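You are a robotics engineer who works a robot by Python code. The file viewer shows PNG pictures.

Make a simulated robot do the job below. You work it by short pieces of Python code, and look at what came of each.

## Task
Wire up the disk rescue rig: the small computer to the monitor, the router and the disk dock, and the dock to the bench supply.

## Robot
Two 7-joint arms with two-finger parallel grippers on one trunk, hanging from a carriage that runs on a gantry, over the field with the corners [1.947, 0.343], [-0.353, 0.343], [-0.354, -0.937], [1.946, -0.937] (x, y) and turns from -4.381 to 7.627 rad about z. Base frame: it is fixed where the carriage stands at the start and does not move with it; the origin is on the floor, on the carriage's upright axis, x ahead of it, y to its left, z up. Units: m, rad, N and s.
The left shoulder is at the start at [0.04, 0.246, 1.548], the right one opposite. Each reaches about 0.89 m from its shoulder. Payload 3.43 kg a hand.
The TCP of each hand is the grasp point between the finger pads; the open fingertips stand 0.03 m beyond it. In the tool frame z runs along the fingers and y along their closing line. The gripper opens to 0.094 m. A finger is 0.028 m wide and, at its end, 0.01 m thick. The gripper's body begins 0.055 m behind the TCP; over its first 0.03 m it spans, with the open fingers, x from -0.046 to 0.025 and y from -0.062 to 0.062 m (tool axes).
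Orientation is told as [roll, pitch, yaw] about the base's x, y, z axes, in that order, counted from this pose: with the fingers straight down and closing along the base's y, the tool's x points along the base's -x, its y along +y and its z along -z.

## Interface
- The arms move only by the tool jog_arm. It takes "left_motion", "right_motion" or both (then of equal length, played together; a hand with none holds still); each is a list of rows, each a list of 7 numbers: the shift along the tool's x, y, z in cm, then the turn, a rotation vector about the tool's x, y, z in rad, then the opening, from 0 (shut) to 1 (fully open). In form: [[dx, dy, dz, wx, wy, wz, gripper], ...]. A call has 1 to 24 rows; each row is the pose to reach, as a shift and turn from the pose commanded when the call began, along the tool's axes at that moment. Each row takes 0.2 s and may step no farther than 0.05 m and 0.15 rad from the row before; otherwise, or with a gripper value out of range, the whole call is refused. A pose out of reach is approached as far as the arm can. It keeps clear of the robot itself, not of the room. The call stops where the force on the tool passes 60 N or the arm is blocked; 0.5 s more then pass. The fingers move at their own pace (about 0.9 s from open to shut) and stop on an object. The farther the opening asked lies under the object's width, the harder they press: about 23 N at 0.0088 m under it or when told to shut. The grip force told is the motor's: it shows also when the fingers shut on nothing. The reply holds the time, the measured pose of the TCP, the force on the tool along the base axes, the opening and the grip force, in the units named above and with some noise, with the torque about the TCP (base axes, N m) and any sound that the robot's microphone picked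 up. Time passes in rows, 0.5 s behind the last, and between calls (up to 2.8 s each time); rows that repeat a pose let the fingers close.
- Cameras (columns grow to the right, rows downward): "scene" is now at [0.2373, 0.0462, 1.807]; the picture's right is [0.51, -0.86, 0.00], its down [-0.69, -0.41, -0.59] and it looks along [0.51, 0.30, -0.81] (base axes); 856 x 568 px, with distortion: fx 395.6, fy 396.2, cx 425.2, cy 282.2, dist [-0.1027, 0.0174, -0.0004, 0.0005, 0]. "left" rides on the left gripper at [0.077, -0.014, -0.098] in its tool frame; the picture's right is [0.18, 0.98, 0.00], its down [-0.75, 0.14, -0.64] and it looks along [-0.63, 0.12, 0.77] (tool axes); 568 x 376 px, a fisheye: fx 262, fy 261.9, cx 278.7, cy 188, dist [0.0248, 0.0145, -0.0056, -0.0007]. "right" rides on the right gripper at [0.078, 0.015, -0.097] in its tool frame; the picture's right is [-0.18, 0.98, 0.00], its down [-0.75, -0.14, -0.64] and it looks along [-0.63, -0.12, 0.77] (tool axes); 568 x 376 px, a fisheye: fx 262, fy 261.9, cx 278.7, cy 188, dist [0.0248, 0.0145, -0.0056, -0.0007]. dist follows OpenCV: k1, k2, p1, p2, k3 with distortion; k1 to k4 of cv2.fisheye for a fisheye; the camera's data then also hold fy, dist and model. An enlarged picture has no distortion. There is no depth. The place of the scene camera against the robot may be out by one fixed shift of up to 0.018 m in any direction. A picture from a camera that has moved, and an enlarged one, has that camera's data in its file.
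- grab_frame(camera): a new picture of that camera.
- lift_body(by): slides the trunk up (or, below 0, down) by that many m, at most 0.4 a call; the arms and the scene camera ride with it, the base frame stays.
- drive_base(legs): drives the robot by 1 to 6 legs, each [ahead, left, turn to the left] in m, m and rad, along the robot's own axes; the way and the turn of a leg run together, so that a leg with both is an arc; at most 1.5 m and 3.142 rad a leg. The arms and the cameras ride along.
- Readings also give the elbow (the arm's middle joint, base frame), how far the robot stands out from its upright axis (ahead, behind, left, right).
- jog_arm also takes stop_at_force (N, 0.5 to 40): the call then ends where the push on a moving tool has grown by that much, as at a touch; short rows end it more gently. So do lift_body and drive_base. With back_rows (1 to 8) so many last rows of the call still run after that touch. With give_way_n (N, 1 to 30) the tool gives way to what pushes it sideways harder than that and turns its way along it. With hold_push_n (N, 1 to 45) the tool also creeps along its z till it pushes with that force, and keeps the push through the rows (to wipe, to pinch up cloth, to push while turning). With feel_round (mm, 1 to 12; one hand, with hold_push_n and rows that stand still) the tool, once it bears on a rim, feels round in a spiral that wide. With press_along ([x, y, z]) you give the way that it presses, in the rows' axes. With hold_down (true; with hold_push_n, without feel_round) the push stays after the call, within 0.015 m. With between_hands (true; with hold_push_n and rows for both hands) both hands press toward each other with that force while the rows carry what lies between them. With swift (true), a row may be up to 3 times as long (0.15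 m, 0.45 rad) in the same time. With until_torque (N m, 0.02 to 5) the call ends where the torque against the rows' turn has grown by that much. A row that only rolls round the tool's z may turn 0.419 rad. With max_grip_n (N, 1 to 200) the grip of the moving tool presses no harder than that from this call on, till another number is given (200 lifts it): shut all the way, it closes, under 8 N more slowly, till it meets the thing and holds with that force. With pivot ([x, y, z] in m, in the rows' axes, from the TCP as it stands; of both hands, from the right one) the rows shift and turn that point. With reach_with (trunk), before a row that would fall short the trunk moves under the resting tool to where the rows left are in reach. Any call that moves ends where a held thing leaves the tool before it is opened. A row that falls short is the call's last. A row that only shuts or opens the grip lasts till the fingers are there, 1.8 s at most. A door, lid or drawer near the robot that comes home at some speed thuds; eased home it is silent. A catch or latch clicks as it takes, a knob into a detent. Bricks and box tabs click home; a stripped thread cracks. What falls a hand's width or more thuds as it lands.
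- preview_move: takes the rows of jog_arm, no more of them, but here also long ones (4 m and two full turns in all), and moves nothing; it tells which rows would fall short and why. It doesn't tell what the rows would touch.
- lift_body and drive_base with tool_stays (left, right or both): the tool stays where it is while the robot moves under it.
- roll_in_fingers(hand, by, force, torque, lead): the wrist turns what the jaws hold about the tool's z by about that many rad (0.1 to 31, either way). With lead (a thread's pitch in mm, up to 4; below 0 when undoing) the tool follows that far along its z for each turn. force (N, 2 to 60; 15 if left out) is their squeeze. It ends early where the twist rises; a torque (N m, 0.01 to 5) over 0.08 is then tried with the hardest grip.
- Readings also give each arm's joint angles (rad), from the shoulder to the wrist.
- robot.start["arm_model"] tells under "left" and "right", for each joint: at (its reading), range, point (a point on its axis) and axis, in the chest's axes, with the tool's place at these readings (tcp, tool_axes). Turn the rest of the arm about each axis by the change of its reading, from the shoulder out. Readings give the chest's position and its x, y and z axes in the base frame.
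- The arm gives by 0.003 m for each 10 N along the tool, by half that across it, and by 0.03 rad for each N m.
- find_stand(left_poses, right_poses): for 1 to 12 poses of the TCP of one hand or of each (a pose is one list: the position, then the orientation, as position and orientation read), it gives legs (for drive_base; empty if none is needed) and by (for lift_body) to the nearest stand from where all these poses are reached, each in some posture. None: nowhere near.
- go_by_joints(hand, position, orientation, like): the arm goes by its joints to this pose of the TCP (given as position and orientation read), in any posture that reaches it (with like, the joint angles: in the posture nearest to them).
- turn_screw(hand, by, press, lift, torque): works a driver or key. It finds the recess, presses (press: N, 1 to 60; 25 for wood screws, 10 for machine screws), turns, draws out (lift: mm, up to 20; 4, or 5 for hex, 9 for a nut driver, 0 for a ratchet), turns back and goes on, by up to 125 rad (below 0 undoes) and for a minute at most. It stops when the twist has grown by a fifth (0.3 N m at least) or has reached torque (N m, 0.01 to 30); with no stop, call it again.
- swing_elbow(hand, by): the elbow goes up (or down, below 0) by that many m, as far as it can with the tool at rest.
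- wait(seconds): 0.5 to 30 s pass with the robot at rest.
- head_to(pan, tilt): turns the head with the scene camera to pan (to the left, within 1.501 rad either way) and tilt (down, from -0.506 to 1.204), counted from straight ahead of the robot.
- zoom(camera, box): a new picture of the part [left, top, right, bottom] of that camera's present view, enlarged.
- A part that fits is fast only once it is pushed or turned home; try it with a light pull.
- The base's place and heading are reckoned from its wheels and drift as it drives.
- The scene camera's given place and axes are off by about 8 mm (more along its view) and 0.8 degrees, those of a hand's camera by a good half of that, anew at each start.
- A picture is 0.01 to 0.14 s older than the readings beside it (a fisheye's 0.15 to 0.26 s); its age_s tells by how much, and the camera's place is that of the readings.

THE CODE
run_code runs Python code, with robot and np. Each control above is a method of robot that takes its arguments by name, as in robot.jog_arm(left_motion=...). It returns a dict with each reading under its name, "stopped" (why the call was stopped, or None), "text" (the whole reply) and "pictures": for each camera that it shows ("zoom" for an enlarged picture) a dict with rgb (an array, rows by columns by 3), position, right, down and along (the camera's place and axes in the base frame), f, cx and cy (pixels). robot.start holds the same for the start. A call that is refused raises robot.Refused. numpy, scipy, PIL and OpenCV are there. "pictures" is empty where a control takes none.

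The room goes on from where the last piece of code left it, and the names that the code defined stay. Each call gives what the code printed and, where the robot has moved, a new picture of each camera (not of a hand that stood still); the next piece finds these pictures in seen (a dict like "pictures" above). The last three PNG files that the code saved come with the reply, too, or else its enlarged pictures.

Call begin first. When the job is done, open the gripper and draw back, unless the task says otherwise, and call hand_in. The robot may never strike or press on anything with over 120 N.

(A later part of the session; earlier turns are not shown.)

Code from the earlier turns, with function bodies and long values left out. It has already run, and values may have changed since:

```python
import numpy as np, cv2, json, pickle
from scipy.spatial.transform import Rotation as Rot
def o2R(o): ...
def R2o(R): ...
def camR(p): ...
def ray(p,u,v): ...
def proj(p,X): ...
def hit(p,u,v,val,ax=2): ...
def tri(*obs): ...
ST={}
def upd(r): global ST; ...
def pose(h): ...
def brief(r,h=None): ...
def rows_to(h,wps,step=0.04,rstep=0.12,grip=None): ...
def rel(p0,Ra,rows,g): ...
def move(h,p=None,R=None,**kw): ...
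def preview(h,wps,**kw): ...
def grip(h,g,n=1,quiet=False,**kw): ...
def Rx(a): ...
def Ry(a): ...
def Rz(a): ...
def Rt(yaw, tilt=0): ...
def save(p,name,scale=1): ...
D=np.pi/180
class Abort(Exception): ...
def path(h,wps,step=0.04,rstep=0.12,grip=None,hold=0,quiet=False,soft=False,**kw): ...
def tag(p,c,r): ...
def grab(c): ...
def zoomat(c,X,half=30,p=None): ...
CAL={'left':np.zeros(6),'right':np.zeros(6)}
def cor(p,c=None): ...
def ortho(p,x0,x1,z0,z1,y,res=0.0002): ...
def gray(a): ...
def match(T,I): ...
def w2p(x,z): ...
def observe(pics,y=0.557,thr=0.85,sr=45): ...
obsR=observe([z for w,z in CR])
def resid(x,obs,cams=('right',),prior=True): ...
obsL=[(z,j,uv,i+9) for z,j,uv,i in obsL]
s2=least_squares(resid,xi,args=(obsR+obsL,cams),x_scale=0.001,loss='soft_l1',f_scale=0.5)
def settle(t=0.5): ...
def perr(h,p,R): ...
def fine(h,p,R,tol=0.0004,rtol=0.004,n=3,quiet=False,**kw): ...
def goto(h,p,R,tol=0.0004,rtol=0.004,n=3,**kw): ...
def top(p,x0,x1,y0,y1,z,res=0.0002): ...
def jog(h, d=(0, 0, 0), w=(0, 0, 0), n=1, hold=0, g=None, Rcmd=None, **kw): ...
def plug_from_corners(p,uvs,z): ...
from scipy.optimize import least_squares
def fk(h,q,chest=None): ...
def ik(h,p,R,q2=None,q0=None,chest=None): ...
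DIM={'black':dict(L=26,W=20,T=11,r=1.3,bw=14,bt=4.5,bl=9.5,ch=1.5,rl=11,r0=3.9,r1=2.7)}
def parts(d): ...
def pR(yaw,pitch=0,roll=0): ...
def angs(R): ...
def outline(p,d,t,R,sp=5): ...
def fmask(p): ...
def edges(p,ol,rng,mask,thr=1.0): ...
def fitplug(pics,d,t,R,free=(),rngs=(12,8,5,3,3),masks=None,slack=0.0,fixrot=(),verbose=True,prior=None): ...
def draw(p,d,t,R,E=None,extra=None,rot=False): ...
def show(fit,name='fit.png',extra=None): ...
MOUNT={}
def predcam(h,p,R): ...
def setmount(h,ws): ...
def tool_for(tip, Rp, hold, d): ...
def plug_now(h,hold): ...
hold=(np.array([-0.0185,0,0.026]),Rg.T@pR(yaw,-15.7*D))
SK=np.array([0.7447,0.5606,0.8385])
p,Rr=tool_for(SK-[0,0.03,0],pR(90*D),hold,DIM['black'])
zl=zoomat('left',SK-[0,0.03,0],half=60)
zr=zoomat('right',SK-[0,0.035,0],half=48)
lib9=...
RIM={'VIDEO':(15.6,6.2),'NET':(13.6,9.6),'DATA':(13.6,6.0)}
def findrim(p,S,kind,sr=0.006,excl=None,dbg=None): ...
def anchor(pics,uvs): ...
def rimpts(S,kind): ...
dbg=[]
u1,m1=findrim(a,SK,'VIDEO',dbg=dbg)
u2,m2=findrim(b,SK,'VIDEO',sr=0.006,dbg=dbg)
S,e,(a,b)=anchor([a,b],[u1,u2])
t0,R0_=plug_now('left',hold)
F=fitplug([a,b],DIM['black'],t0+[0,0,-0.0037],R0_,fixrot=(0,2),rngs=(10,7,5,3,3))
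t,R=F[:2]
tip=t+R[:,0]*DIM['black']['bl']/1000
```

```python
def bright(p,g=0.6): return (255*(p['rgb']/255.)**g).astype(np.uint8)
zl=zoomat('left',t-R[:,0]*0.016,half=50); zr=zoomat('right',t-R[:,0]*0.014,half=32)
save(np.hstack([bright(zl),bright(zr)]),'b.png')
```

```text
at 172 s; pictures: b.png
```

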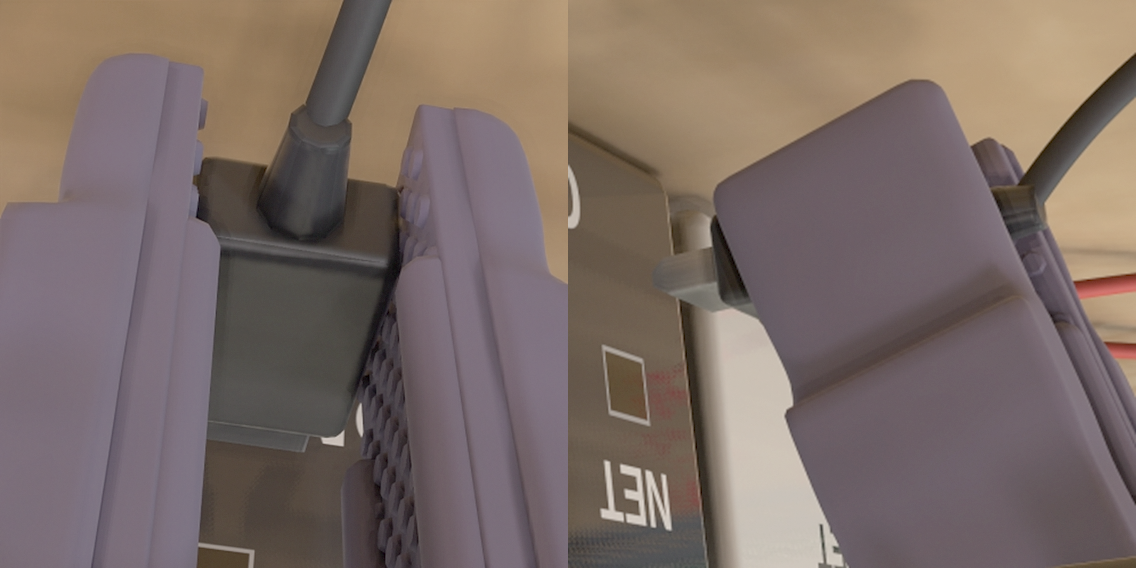

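```python
a2=dict(cor(zl),position=a['position']); b2=dict(cor(zr),position=b['position'])
E_,e=tri((a2,321,128),(b2,467,205)); print(E_,e)
ax=tip-E_; print(np.linalg.norm(ax),np.arctan2(ax[1],ax[0])/D,np.arcsin(ax[2]/np.linalg.norm(ax))/D)
def fmask(p,dil=0):
    a=cv2.GaussianBlur(p['rgb'].astype(np.float32),(0,0),1.5); r,g,b=a[...,0],a[...,1],a[...,2]
    m=((r>g*1.06+1)&(b>g*1.0+1)&(b<g*1.9)&(r<g*1.7)).astype(np.uint8)
    m=cv2.morphologyEx(m,cv2.MORPH_OPEN,np.ones((5,5),np.uint8))
    return cv2.dilate(m,np.ones((7,7),np.uint8))>0
Ri=pR(90*D,np.arcsin(ax[2]/np.linalg.norm(ax)))
def endprior(pics,uvs,d,w=4):
    def f(t,R):
        X=t-R[:,0]*(d['L']+d['rl'])/1000
        return np.concatenate([(proj(p,X)[0]-uv)*w*0.3 for p,uv in zip(pics,uvs)])
    return f
F=fitplug([a2,b2],DIM['black'],tip-Ri[:,0]*0.0095,Ri,fixrot=(0,),rngs=(6,5,3,3),prior=endprior([a2,b2],[(321,128),(467,205)],DIM['black']))
show(F)
t,R=F[:2]; tip=t+R[:,0]*DIM['black']['bl']/1000; print('tip-S',(tip-S)*1000)
```

```text
[0.7433 0.4832 0.8364] [0.0004, 0.0004]
0.04506069400888789 89.53553687248996 -0.11510624335785889
fit t [0.7436 0.5185 0.8367] yaw/pitch/roll [90.1  0.2 -0. ] n [47, 42] med|e| 0.52 {} 
tip-S [ -2.2246 -29.168   -0.2395]
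at 172 s; pictures: fit.png
```

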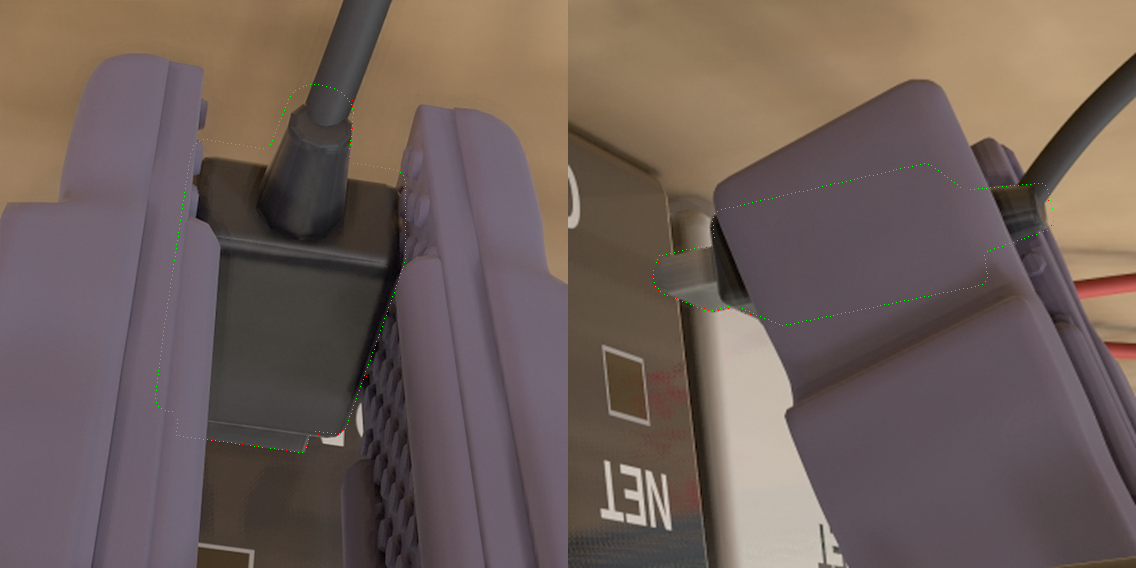

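```python
allobs=obsR+obsL
pre=[]
for i in range(17):
    oo=[o for o in allobs if o[3]==i]; z=oo[0][0]
    dirs=np.array([ray(z,*o[2])[1] for o in oo]); js=[o[1] for o in oo]
    pos=0.5*(z['position']+z['tp']+z['tR']@MOUNT[z['cam']]['position'])
    pre.append((z['cam'],z['tR'],pos,dirs,js))
def resid2(x):
    cal={'right':x[:6],'left':x[6:12]}; P=x[12:48].reshape(-1,3); V=x[48:].reshape(-1,6); out=[]
    for (c,T,pos,dirs,js),v in zip(pre,V):
        M=Rot.from_rotvec(v[3:]).as_matrix()@T@Rot.from_rotvec(cal[c][3:]).as_matrix()@T.T
        o=pos+T@cal[c][:3]+v[:3]; d=dirs@M.T; e=P[js]-o; e=e-d*(d*e).sum(1)[:,None]; out.append(e.ravel()/0.00006)
        out.append(v[:3]/0.0006); out.append(v[3:]/0.0013)
    for c in cal.values(): out+= [c[:3]/0.004,c[3:]/0.008]
    out.append([(P[1,2]-0.840)/0.0005,(P[0,2]-P[2,2])/0.00005,(P[8,2]-P[11,2])/0.0001])
    return np.concatenate(out)
s3=least_squares(resid2,np.r_[s2.x,np.zeros(17*6)],x_scale=0.001,loss='soft_l1',f_scale=2)
print(s3.x[:6],s3.x[6:12]); print(s3.x[12:48].reshape(-1,3)); V=s3.x[48:].reshape(-1,6); print(V.std(0)*1000, np.median(np.abs(s3.fun)))
cov=np.linalg.inv(s3.jac.T@s3.jac); print(np.sqrt(np.diag(cov))[:12]*1000)
```

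```text
[-0.005  -0.002  -0.0037  0.0041 -0.0023  0.0028] [-0.0048  0.0015  0.0023  0.0015 -0.0007  0.0069]
[[0.6945 0.5615 0.8399]
 [0.7463 0.5615 0.8399]
 [0.7981 0.5614 0.8399]
 [0.6956 0.5619 0.8561]
 [0.7375 0.5619 0.8562]
 [0.7556 0.5619 0.8562]
 [0.7909 0.5618 0.8562]
 [0.806  0.5618 0.8562]
 [0.7134 0.5619 0.8123]
 [0.7355 0.5619 0.8123]
 [0.7577 0.5619 0.8123]
 [0.7799 0.5619 0.8123]]
[0.3933 0.2921 0.3641 0.3011 0.5769 0.4121] 0.07137946162356448
[0.9237 0.6436 1.2028 1.1718 1.0993 1.843  0.9203 0.6516 1.1637 1.2496 1.1161 1.8516]
at 172 s; pictures: none, as the robot has not moved
```

```python
CAL['right']=s3.x[:6].copy(); CAL['left']=s3.x[6:12].copy(); pickle.dump((CAL,MOUNT),open('cal.pkl','wb'))
def cor(p,c=None):
    if p.get('cam','scene')=='scene': return p
    c=CAL[p['cam']] if c is None else c
    q=dict(p); T=p['tR']; M=T@Rot.from_rotvec(c[3:]).as_matrix()@T.T
    pos=np.array(p['position']); alt=p['tp']+T@MOUNT[p['cam']]['position']
    if np.linalg.norm(alt-pos)<0.005: pos=0.5*(pos+alt)
    q['position']=pos+T@c[:3]
    for k in('right','down','along'): q[k]=M@np.array(p[k])
    return q
def look_socket(S,kind,hl=45,hr=40,off=(0,-0.008,0),sr=0.006,cams=('left','right'),excl=(None,None)):
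    ps=[cor(zoomat(c,np.array(S)+off,half=h)) for c,h in zip(cams,(hl,hr))]; dbg=[]
    uv=[findrim(p,S,kind,sr=sr,dbg=dbg,excl=x) for p,x in zip(ps,excl)]
    save(np.hstack(dbg),'rim.png')
    S2,e,ps=anchor(ps,[u[0] for u in uv]); print('socket',S2,e,[round(u[1],2) for u in uv])
    return S2,ps
S,(a,b)=look_socket([0.7463,0.559,0.840],'VIDEO',hl=60,hr=45,off=(0,-0.03,0))
a2=dict(cor(zl),position=a['position']); b2=dict(cor(zr),position=b['position'])
E_,e=tri((a2,321,128),(b2,467,205)); print(E_,e)
DIM['black'].update(L=26.5,bl=9.3)
t0,R0_=plug_now('left',hold); print(t0)
F=fitplug([a2,b2],DIM['black'],E_+R0_[:,0]*0.0365,R0_,fixrot=(0,),free=('L','bl'),rngs=(10,8,6,5,3,3),prior=endprior([a2,b2],[(321,128),(467,205)],DIM['black']))
show(F)
t,R,d=F[:3]; tip=t+R[:,0]*d['bl']/1000; print('tip-S',(tip-S)*1000)
```

```text
socket [0.7462 0.5606 0.8397] [0.0002, 0.0002] [0.62, 0.79]
[0.7435 0.4844 0.8393] [0.0001, 0.0001]
[0.7436 0.5209 0.8395]
fit t [0.7437 0.5214 0.8398] yaw/pitch/roll [89.8  0.6 -0.1] n [91, 45] med|e| 0.42 {'L': np.float64(27.16), 'bl': np.float64(8.81)} 
tip-S [ -2.5162 -30.4299   0.1894]
at 172 s; pictures: rim.png, fit.png
```

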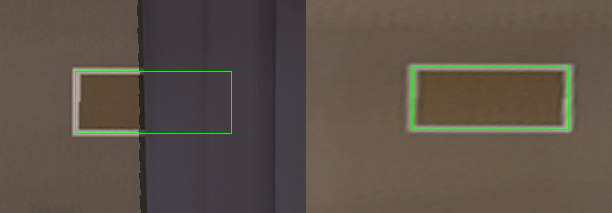

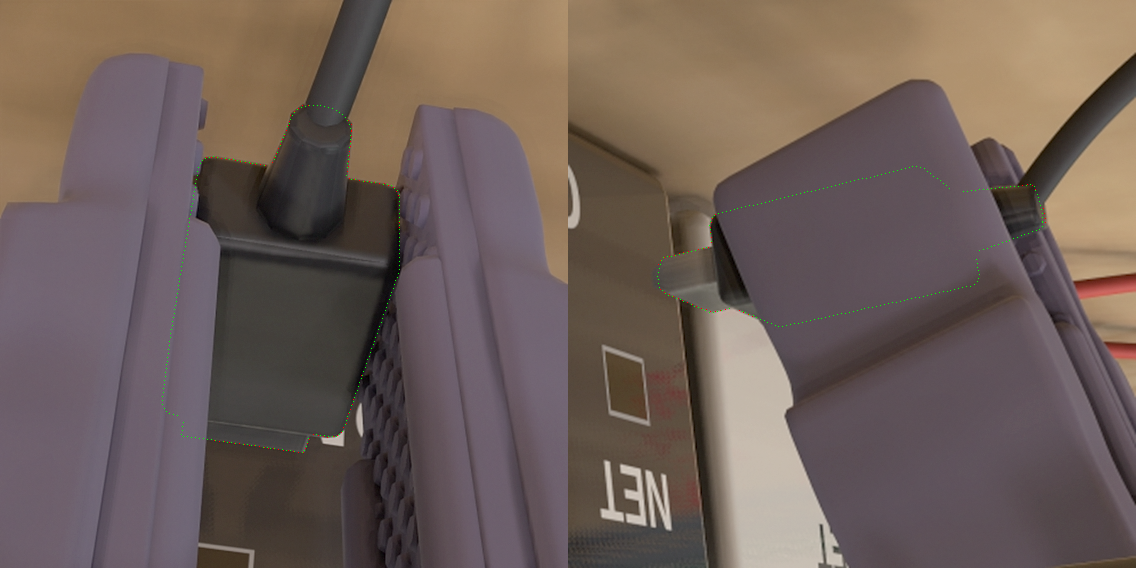

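```python
DIM['black'].update(L=27,bl=9.0)
def store_hold(F,k=0):
    t,R,d,pics,_=F; p=pics[k]; T=p['tR']; c=CAL[p['cam']]
    camt=MOUNT[p['cam']]['position']+c[:3]
    return (camt+T.T@(t-p['position']), T.T@R)
def plug_in(p,hold):
    T=p['tR']; camt=MOUNT[p['cam']]['position']+CAL[p['cam']][:3]
    return p['position']+T@(hold[0]-camt), T@hold[1]
hold=store_hold(F); print(hold[0],angs(Rt(0)@hold[1]))
def measure(S,kind,d,hold,k=0,refit=True,**kw):
    S2,ps=look_socket(S,kind,**kw)
    t,R=plug_in(ps[k],hold); tip=t+R[:,0]*d['bl']/1000; print('tip-S (held model)',np.round((tip-S2)*1000,2),'angles',np.round(angs(R),1))
    save(np.hstack([draw(x,d,t,R,extra=rimpts(S2,kind) if kind in RIM else [S2]) for x in ps]),'meas.png')
    return S2,tip-S2,R,ps
r=jog('left',(0.0025,0.0224,-0.0002),n=5,hold=1); settle()
S,off,R,ps=measure(S,'VIDEO',DIM['black'],hold,sr=0.003,hl=36,hr=30)
```

```text
[-0.0187  0.0002  0.0255] [ -0.0033 -15.1194  -0.0133]
socket [0.7457 0.5614 0.8403] [0.0006, 0.0006] [0.82, 0.8]
tip-S (held model) [ 0.34 -7.66 -1.21] angles [89.9  0.6 -0.1]
at 174 s; pictures: scene, left, rim.png, meas.png
```

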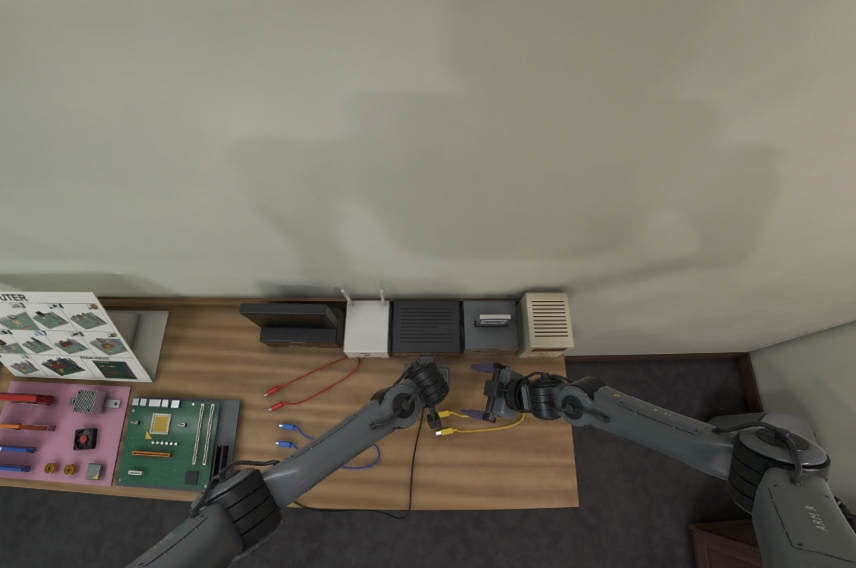

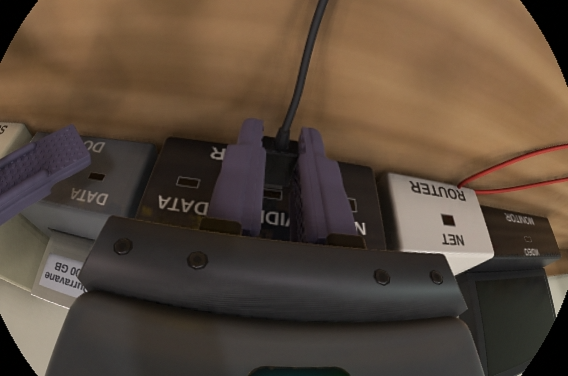

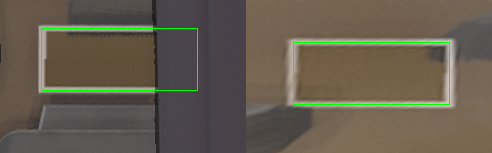

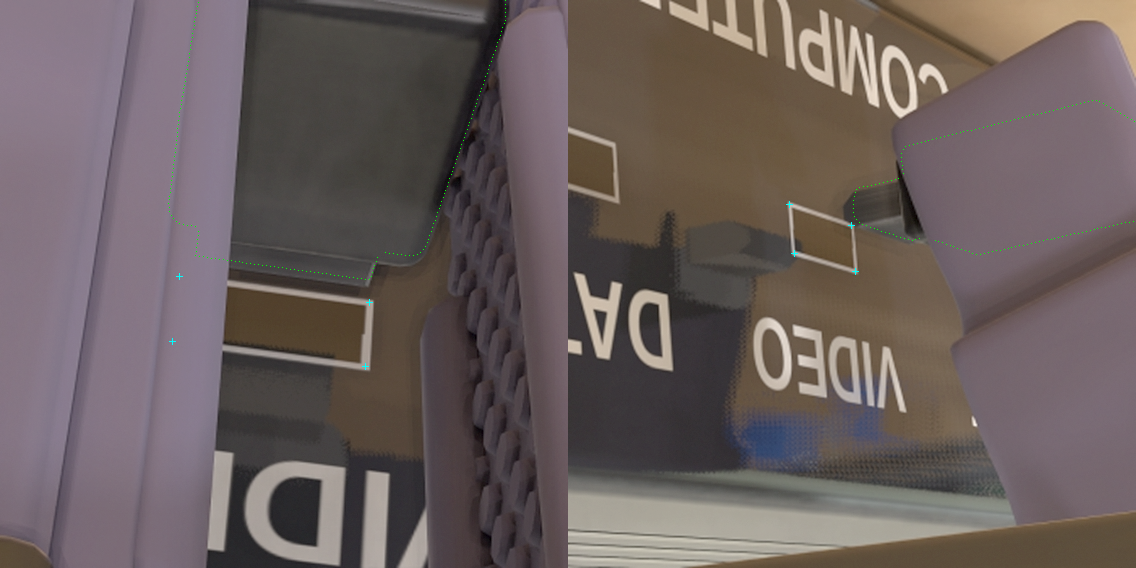

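```python
def zoomat(c,X,half=30,p=None):
    p=p or grab(c); u,v=proj(cor(p),X)[0]; H,W=p['rgb'].shape[:2]
    hw=half*1.5 if c=='scene' else half
    u=min(max(u,hw),W-hw); v=min(max(v,half),H-half)
    r=robot.zoom(camera=c,box=[int(round(u-hw)),int(round(v-half)),int(round(u+hw)),int(round(v+half))])
    z=tag(r['pictures']['zoom'],c,r)
    if c!='scene':
        m=camR(MOUNT[c]); U,_,Vt=np.linalg.svd(camR(p)@np.linalg.inv(m)); z['cR']=U@Vt   # tool axes as the camera's data has them
    return z
def store_hold(F,k=0):
    t,R,d,pics,_=F; p=pics[k]; T=p.get('cR',p['tR']); camt=MOUNT[p['cam']]['position']+CAL[p['cam']][:3]
    return (camt+T.T@(t-p['position']), T.T@R)
def plug_in(p,hold):
    T=p.get('cR',p['tR']); camt=MOUNT[p['cam']]['position']+CAL[p['cam']][:3]
    return p['position']+T@(hold[0]-camt), T@hold[1]
def measure(S,kind,d,hold,k=0,rngs=(9,6,4,3),**kw):
    S2,ps=look_socket(S,kind,**kw)
    t,R=plug_in(ps[k],hold); tip=t+R[:,0]*d['bl']/1000; print('tip-S (held model)',np.round((tip-S2)*1000,2),'angles',np.round(angs(R),1))
    F=fitplug(ps,d,t,R,fixrot=(0,1,2),rngs=rngs); t=F[0]; tip=t+R[:,0]*d['bl']/1000; print('tip-S (refit)',np.round((tip-S2)*1000,2))
    show(F,'meas.png',extra=rimpts(S2,kind) if kind in RIM else [S2])
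    return S2,tip-S2,F
S,off,F=measure(S,'VIDEO',DIM['black'],hold,sr=0.003,hl=55,hr=35,off=(0,-0.02,0),rngs=(12,9,6,4,3))
```

```text
socket [0.7457 0.5614 0.8403] [0.0006, 0.0006] [0.79, 0.79]
tip-S (held model) [ 0.47 -7.56 -1.13] angles [89.8  0.6 -0.1]
fit t [0.746  0.5451 0.8394] yaw/pitch/roll [89.8  0.7 -0. ] n [76, 36] med|e| 0.43 {} 
tip-S (refit) [ 0.35 -7.29 -0.84]
at 174 s; pictures: rim.png, meas.png
```

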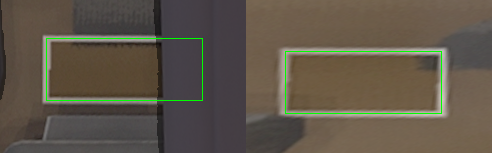

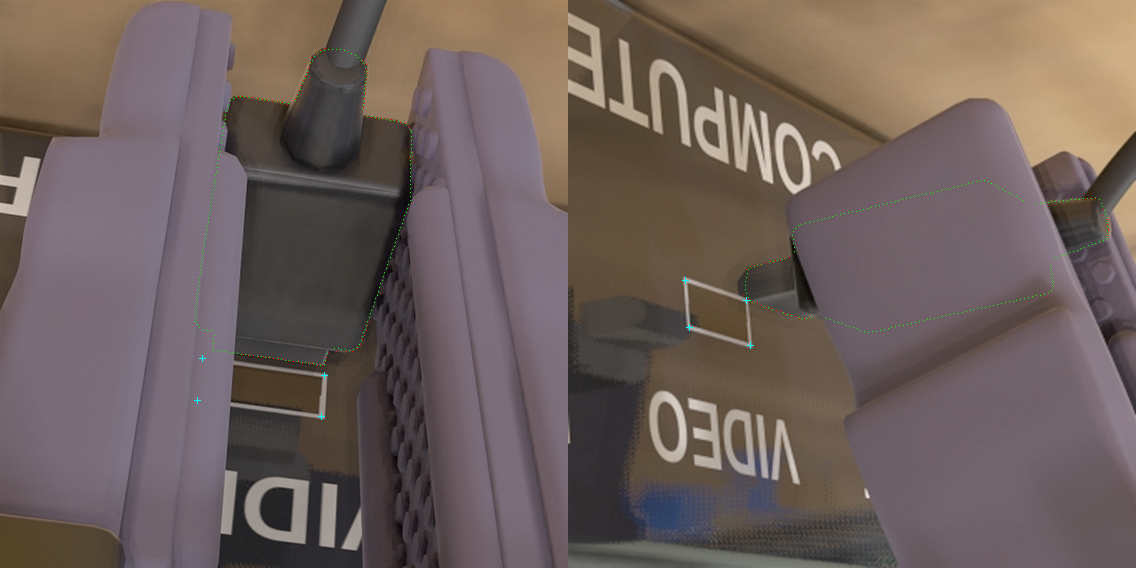

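```python
hold=store_hold(F)
r=jog('left',(-0.0003,0.003,0.0008),n=2,hold=1); brief(r,'left')
r=jog('left',(0,0.015,0),n=20,stop_at_force=6); brief(r,'left')
r=settle(); brief(r,'left')
t,R=plug_now('left',hold); print('front face - S',(t-S)*1000)
zl=zoomat('left',S-[0,0.012,0],half=50); zr=zoomat('right',S-[0,0.012,0],half=32); save(np.hstack([bright(zl),bright(zr)]),'b.png')
```

```text
left p [0.7473, 0.523, 0.8607] o [-0.002, -0.274, 1.569] F [-0.2, 0.0, 0.3] T [-0.01, 0.01, 0.02] w 0.019 gf 23.2
 t 174.6 stopped: None ["left joints allow a turn about the tool's z of: [5.934, -1.396]", 'stops so far: 1']
left p [0.7469, 0.5292, 0.8588] o [0.001, -0.272, 1.569] F [-2.3, -2.0, 1.3] T [-0.01, 0.02, 0.05] w 0.019 gf 23.8
 t 177.6 stopped: stopped in row 12 (left hand): the force on the tool changed by as much as was asked; the commanded pose now lies on the row's line, as far along as the tool got ["left joints allow a turn about the tool's z of: [5.934, -1.222]", 'stops so far: 1', "stopped in row 12 (left hand): the force on the tool changed by as much as was asked; the commanded pose now lies on the row's line, as far along as the tool got"]
left p [0.7469, 0.5292, 0.8588] o [0.001, -0.272, 1.569] F [-1.7, -2.6, 1.5] T [-0.01, -0.02, 0.05] w 0.019 gf 23.0
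 t 178.1 stopped: None ['stops so far: 1']
front face - S [ 0.8622 -7.0001 -0.769 ]
at 178 s; pictures: scene, left, b.png
```

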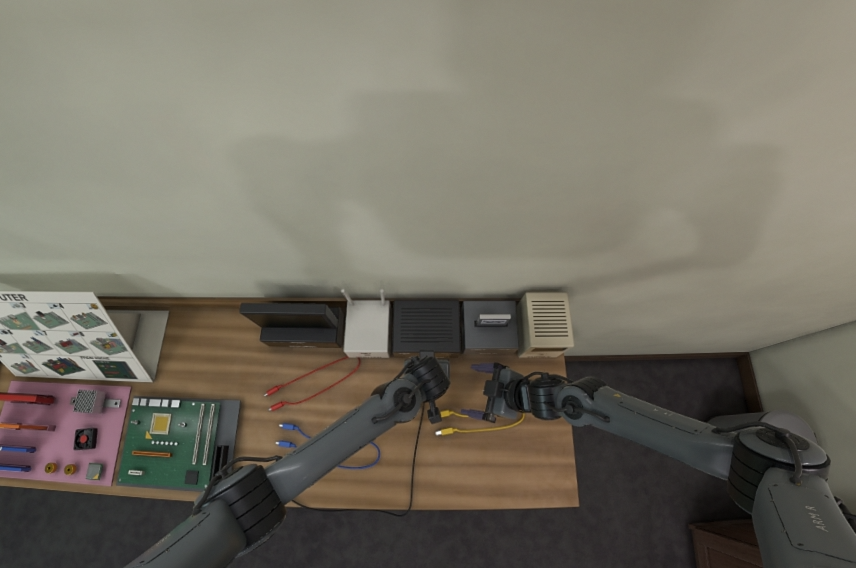

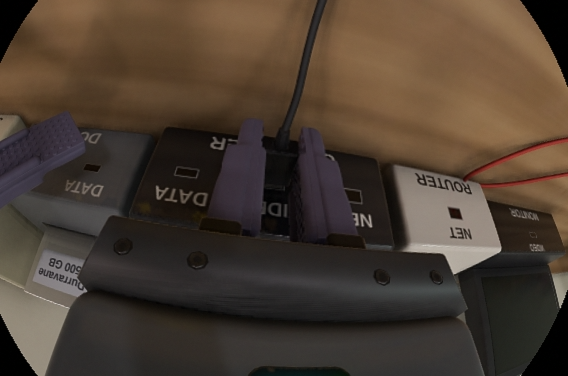

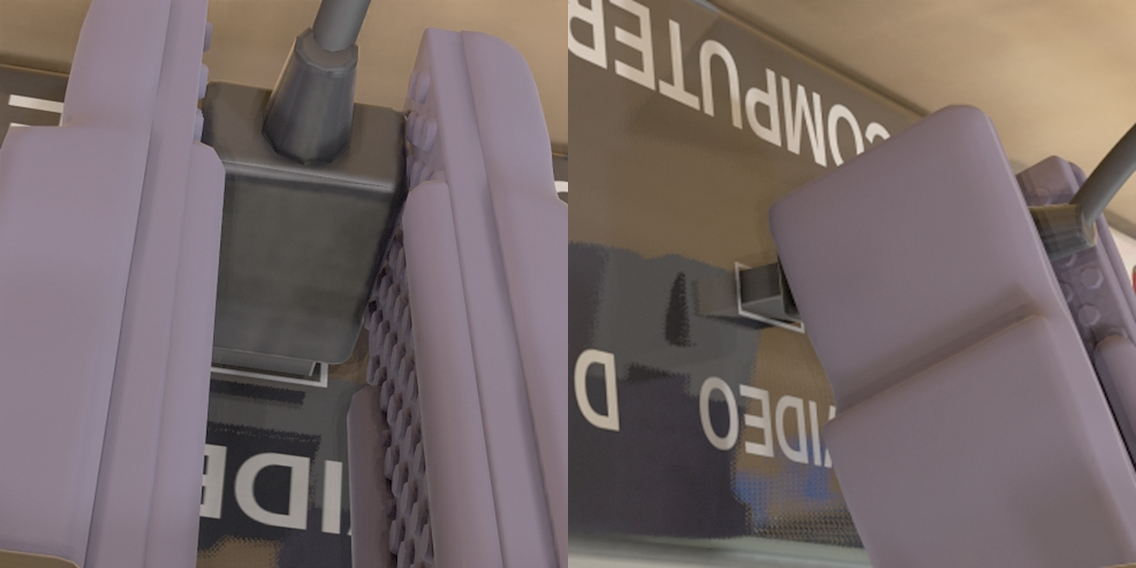

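```python
r=jog('left',(-0.0007,0,0.0007),hold=1); brief(r,'left')
r=jog('left',(0,0.011,0),n=16,stop_at_force=12); brief(r,'left')
r=settle(); brief(r,'left')
t,R=plug_now('left',hold); print('front face - S',(t-S)*1000)
zl=zoomat('left',S-[0,0.012,0],half=50); zr=zoomat('right',S-[0,0.012,0],half=32); save(np.hstack([bright(zl),bright(zr)]),'b.png')
```

```text
left p [0.7468, 0.5292, 0.8589] o [-0.002, -0.272, 1.568] F [0.7, -1.6, -1.9] T [-0.11, -0.03, 0.01] w 0.019 gf 22.8
 t 178.7 stopped: None ["left joints allow a turn about the tool's z of: [5.934, -1.222]", 'stops so far: 1']
left p [0.7468, 0.5318, 0.8593] o [0.003, -0.265, 1.567] F [-0.6, -3.6, 1.5] T [-0.01, 0.03, 0.01] w 0.019 gf 23.0
 t 181.8 stopped: stopped in row 13 (left hand): the force on the tool changed by as much as was asked; the commanded pose now lies on the row's line, as far along as the tool got ["left joints allow a turn about the tool's z of: [5.934, -1.222]", 'stops so far: 1', "stopped in row 13 (left hand): the force on the tool changed by as much as was asked; the commanded pose now lies on the row's line, as far along as the tool got"]
left p [0.7468, 0.5317, 0.8593] o [0.002, -0.266, 1.566] F [0.0, -3.6, 0.7] T [-0.06, 0.0, 0.0] w 0.019 gf 23.2
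 t 182.3 stopped: None ['stops so far: 1']
front face - S [ 0.8119 -4.6152 -0.4193]
at 182 s; pictures: scene, b.png
```

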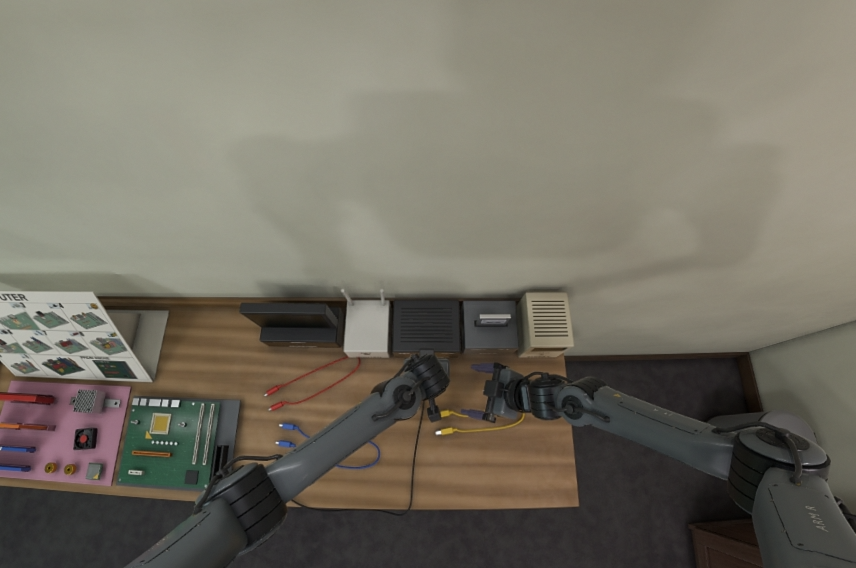

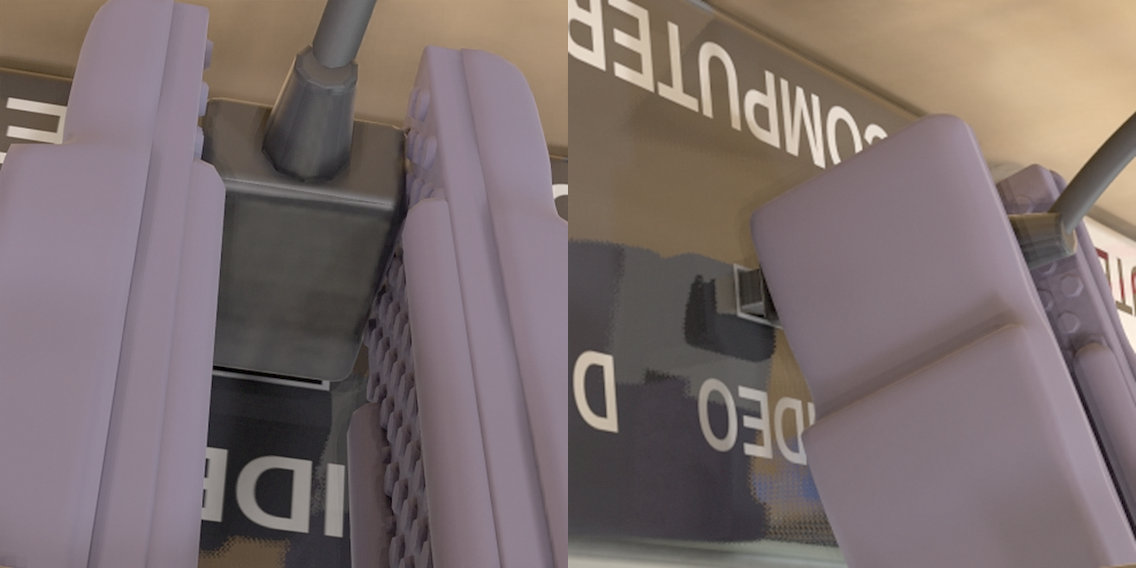

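```python
r=jog('left',(0,0.016,0),n=20,stop_at_force=20); brief(r,'left')
r=settle(); brief(r,'left')
t,R=plug_now('left',hold); print('front face - S',(t-S)*1000)
zl=zoomat('left',S-[0,0.012,0],half=50); zr=zoomat('right',S-[0,0.012,0],half=32); save(np.hstack([bright(zl),bright(zr)]),'b.png')
```

```text
left p [0.7468, 0.5375, 0.8594] o [0.003, -0.254, 1.564] F [-1.0, -22.3, 8.4] T [-0.24, 0.02, 0.11] w 0.0191 gf 23.1
 t 186.4 stopped: None ["left joints allow a turn about the tool's z of: [5.934, -1.222]", 'heard: snap', 'stops so far: 1']
left p [0.7468, 0.5375, 0.8594] o [0.003, -0.252, 1.564] F [-1.6, -21.4, 9.3] T [-0.23, 0.02, 0.1] w 0.0187 gf 22.8
 t 186.9 stopped: None ['stops so far: 1']
front face - S [ 0.8349  0.9114 -0.6678]
at 187 s; pictures: scene, right, left, b.png
```

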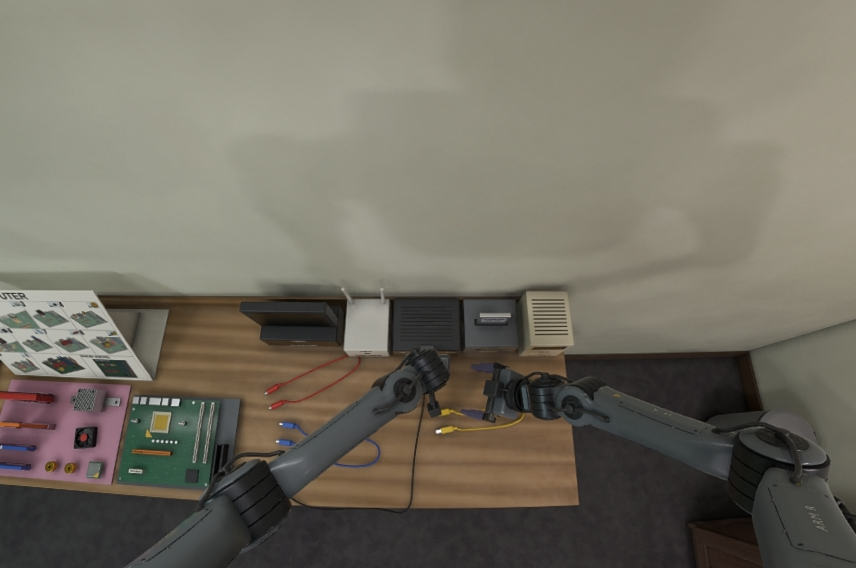

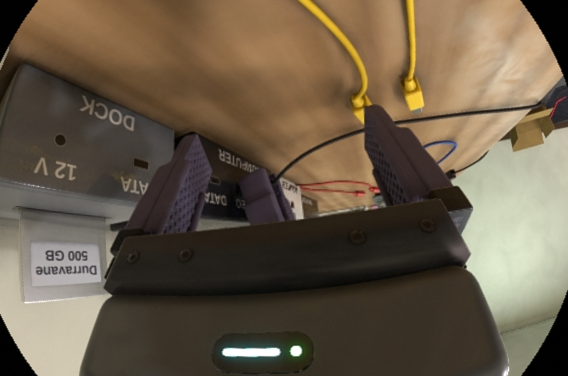

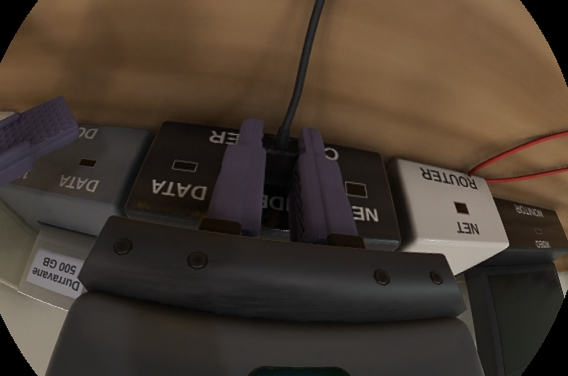

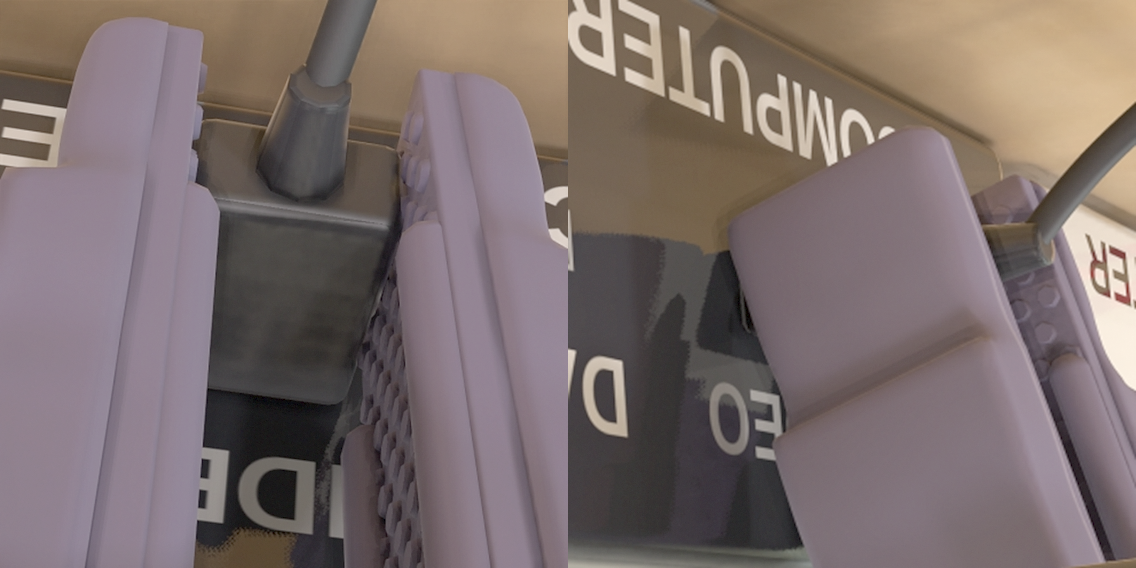

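```python
r=jog('left',(0,-0.0075,0),n=5,hold=2); brief(r,'left')
for i in range(4):
    r=jog('left',(0,-0.0012,0),n=1,hold=3); brief(r,'left')
    if r['left_contact_force'][1]>2.5: break
```

```text
left p [0.7468, 0.5374, 0.8592] o [0.002, -0.259, 1.566] F [-0.4, -11.3, 5.0] T [-0.21, -0.02, 0.05] w 0.0187 gf 23.0
 t 188.4 stopped: None ["left joints allow a turn about the tool's z of: [5.934, -1.222]", 'stops so far: 1']
left p [0.7469, 0.5373, 0.8591] o [0.001, -0.262, 1.566] F [-1.5, -9.3, 3.8] T [-0.21, 0.02, 0.05] w 0.0187 gf 22.8
 t 189.3 stopped: None ["left joints allow a turn about the tool's z of: [5.934, -1.222]", 'stops so far: 1']
left p [0.7469, 0.5373, 0.8591] o [0.001, -0.264, 1.566] F [-2.2, -6.8, 3.1] T [-0.14, 0.03, 0.06] w 0.0187 gf 23.3
 t 190.2 stopped: None ["left joints allow a turn about the tool's z of: [5.934, -1.222]", 'stops so far: 1']
left p [0.7468, 0.5373, 0.8591] o [0.001, -0.264, 1.566] F [-2.2, -5.8, 1.9] T [-0.16, 0.0, 0.02] w 0.0187 gf 23.0
 t 191.1 stopped: None ["left joints allow a turn about the tool's z of: [5.934, -1.222]", 'stops so far: 1']
left p [0.7468, 0.5372, 0.859] o [0.002, -0.264, 1.569] F [-1.0, -4.0, 0.7] T [-0.1, 0.04, 0.05] w 0.0187 gf 22.6
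 t 192.0 stopped: None ["left joints allow a turn about the tool's z of: [5.934, -1.222]", 'stops so far: 1']
at 192 s; pictures: scene, right
```

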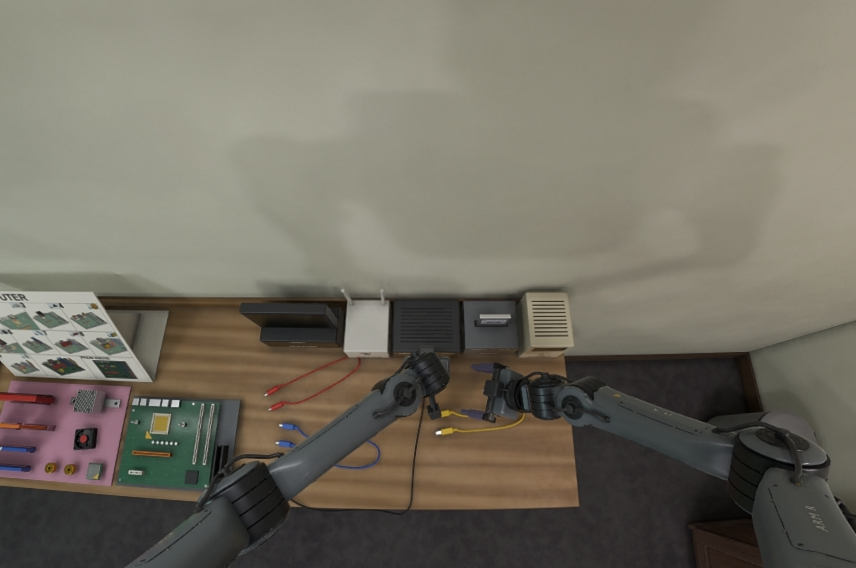

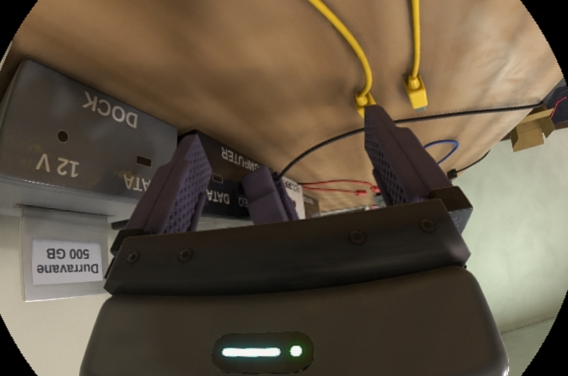

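```python
def pulltest(h,lim=2.2):
    r=settle(); f=r[h+'_contact_force'][1]
    for i in range(10):
        s_=min(0.008,max(0.0008,(lim-f)/2200.))
        r=jog(h,(0,-s_,0),n=max(1,int(s_/0.002)),hold=3); f=r[h+'_contact_force'][1]; print('  pull',r[h+'_position'],r[h+'_contact_force'],[l for l in r['text'].split('\n') if 'heard' in l])
        if f>lim-0.3: break
    r=jog(h,(0,f/1500.,0),hold=3); brief(r,h)
pulltest('left')
grip('left',0.31,n=3)
r=jog('left',(0,-0.012,0.04),n=5,hold=1); brief(r,'left')
zl=zoomat('left',S-[0,0.012,0],half=50); zr=zoomat('right',S-[0,0.012,0],half=32); save(np.hstack([bright(zl),bright(zr)]),'b.png')
```

```text
pull [0.7469, 0.5371, 0.8589] [-2.7, 1.0, -0.3] []
  pull [0.7468, 0.537, 0.8589] [0.2, 3.1, -2.1] []
left p [0.7468, 0.537, 0.8589] o [0.0, -0.271, 1.569] F [-0.1, 0.3, 0.2] T [-0.04, -0.01, 0.04] w 0.0187 gf 23.0
 t 195.2 stopped: None ["left joints allow a turn about the tool's z of: [5.934, -1.222]", 'stops so far: 1']
left p [0.7469, 0.537, 0.8589] o [0.0, -0.271, 1.569] F [0.0, 0.2, -1.1] T [0.01, -0.04, -0.02] w 0.0288 gf 0.0
 t 196.4 stopped: None ["left joints allow a turn about the tool's z of: [5.934, -1.222]", 'stops so far: 1']
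left p [0.7453, 0.5245, 0.8996] o [0.0, -0.271, 1.569] F [0.8, -0.2, -0.5] T [-0.02, 0.01, 0.01] w 0.0288 gf 0.1
 t 197.8 stopped: None ["left joints allow a turn about the tool's z of: [6.109, -1.571]", 'stops so far: 1']
at 198 s; pictures: scene, left, b.png
```

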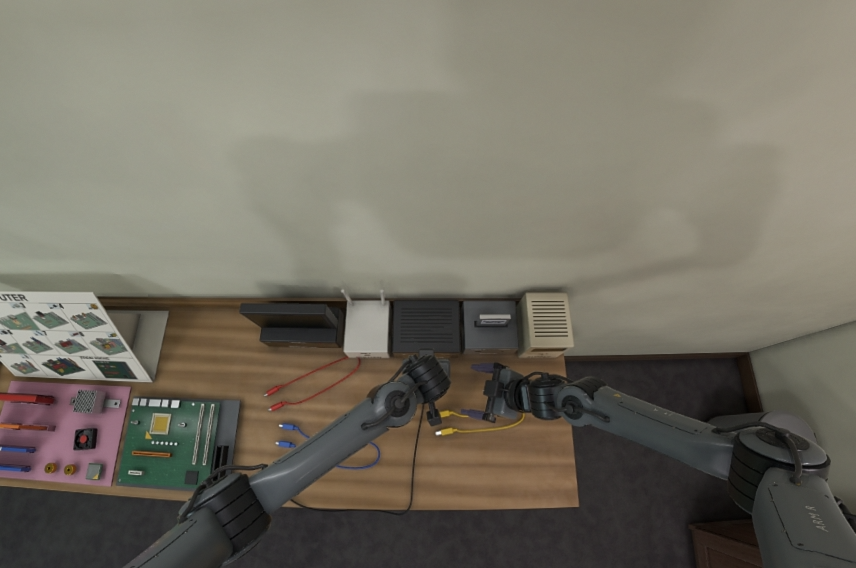

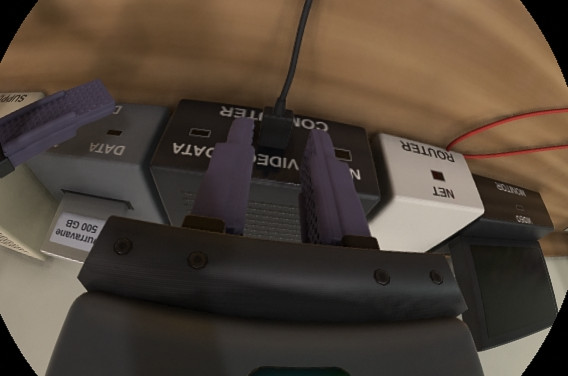

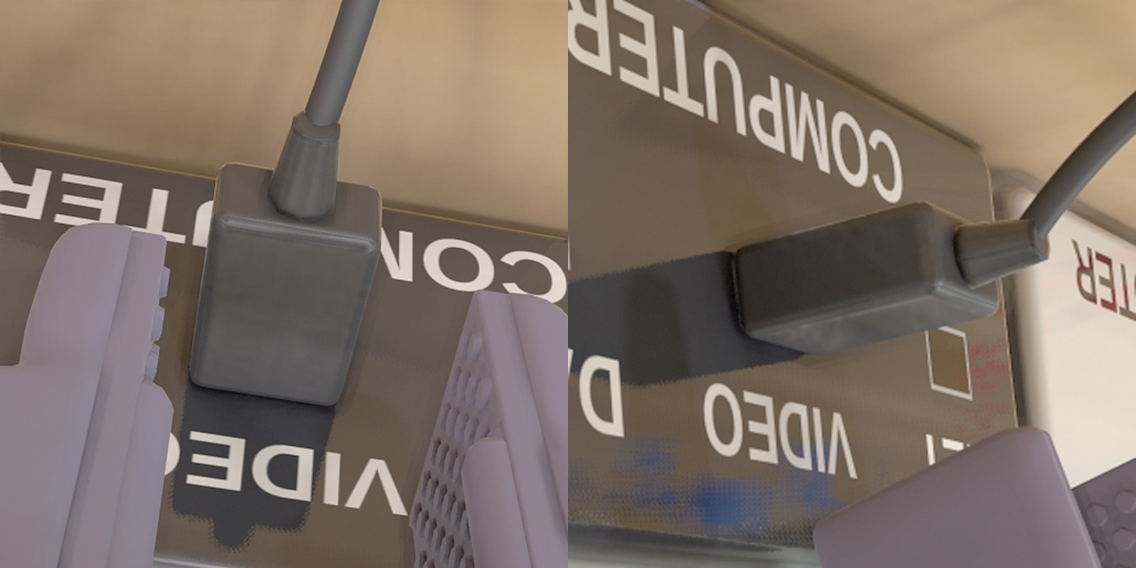

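```python
move('right',[0.90,0.44,0.94],Rt(160*D,25*D))
r=path('left',[([0.72,0.47,0.93],Rt(90*D,10*D)),([0.50,0.36,0.91],Rt(140*D)),([0.385,0.27,0.89],Rt(171*D))],grip=0.5); settle()
print(ST['left_joint angles'])
zl=cor(zoomat('left',[0.393,0.268,0.81],half=50))
def onedge_prior(d,z=None):
    def f(t,R): return np.array([(t[2]-(0.8+d['W']/2000 if z is None else z))*3000])
    return f
d=DIM['black']
F=fitplug([zl],d,[0.380,0.270,0.8095],pR(171.5*D,0,90*D),fixrot=(0,2),rngs=(25,18,12,8,5,3),prior=onedge_prior(d)); show(F)
```

```text
right p [0.8959, 0.4415, 0.9389] o [0.001, -0.438, 2.792] F [0.4, -0.5, 0.6] T [-0.01, 0.01, -0.02] w 0.0939 gf 0.1
 t 198.9 stopped: None ["right joints allow a turn about the tool's z of: [3.491, -4.189]", 'stops so far: 1']
left p [0.3877, 0.2652, 0.888] o [-0.007, 0.007, 2.991] F [0.0, 0.4, 0.5] T [0.0, 0.03, 0.0] w 0.0469 gf 0.1
 t 202.3 stopped: None ["left joints allow a turn about the tool's z of: [6.109, 0.0]", 'stops so far: 1']
[-0.679, -0.155, 0.503, 1.794, -0.452, -1.082, 1.328]
fit t [0.3799 0.269  0.8094] yaw/pitch/roll [168.4  -0.1  90.4] n [148] med|e| 0.63 {}
at 203 s; pictures: scene, right, left, fit.png
```

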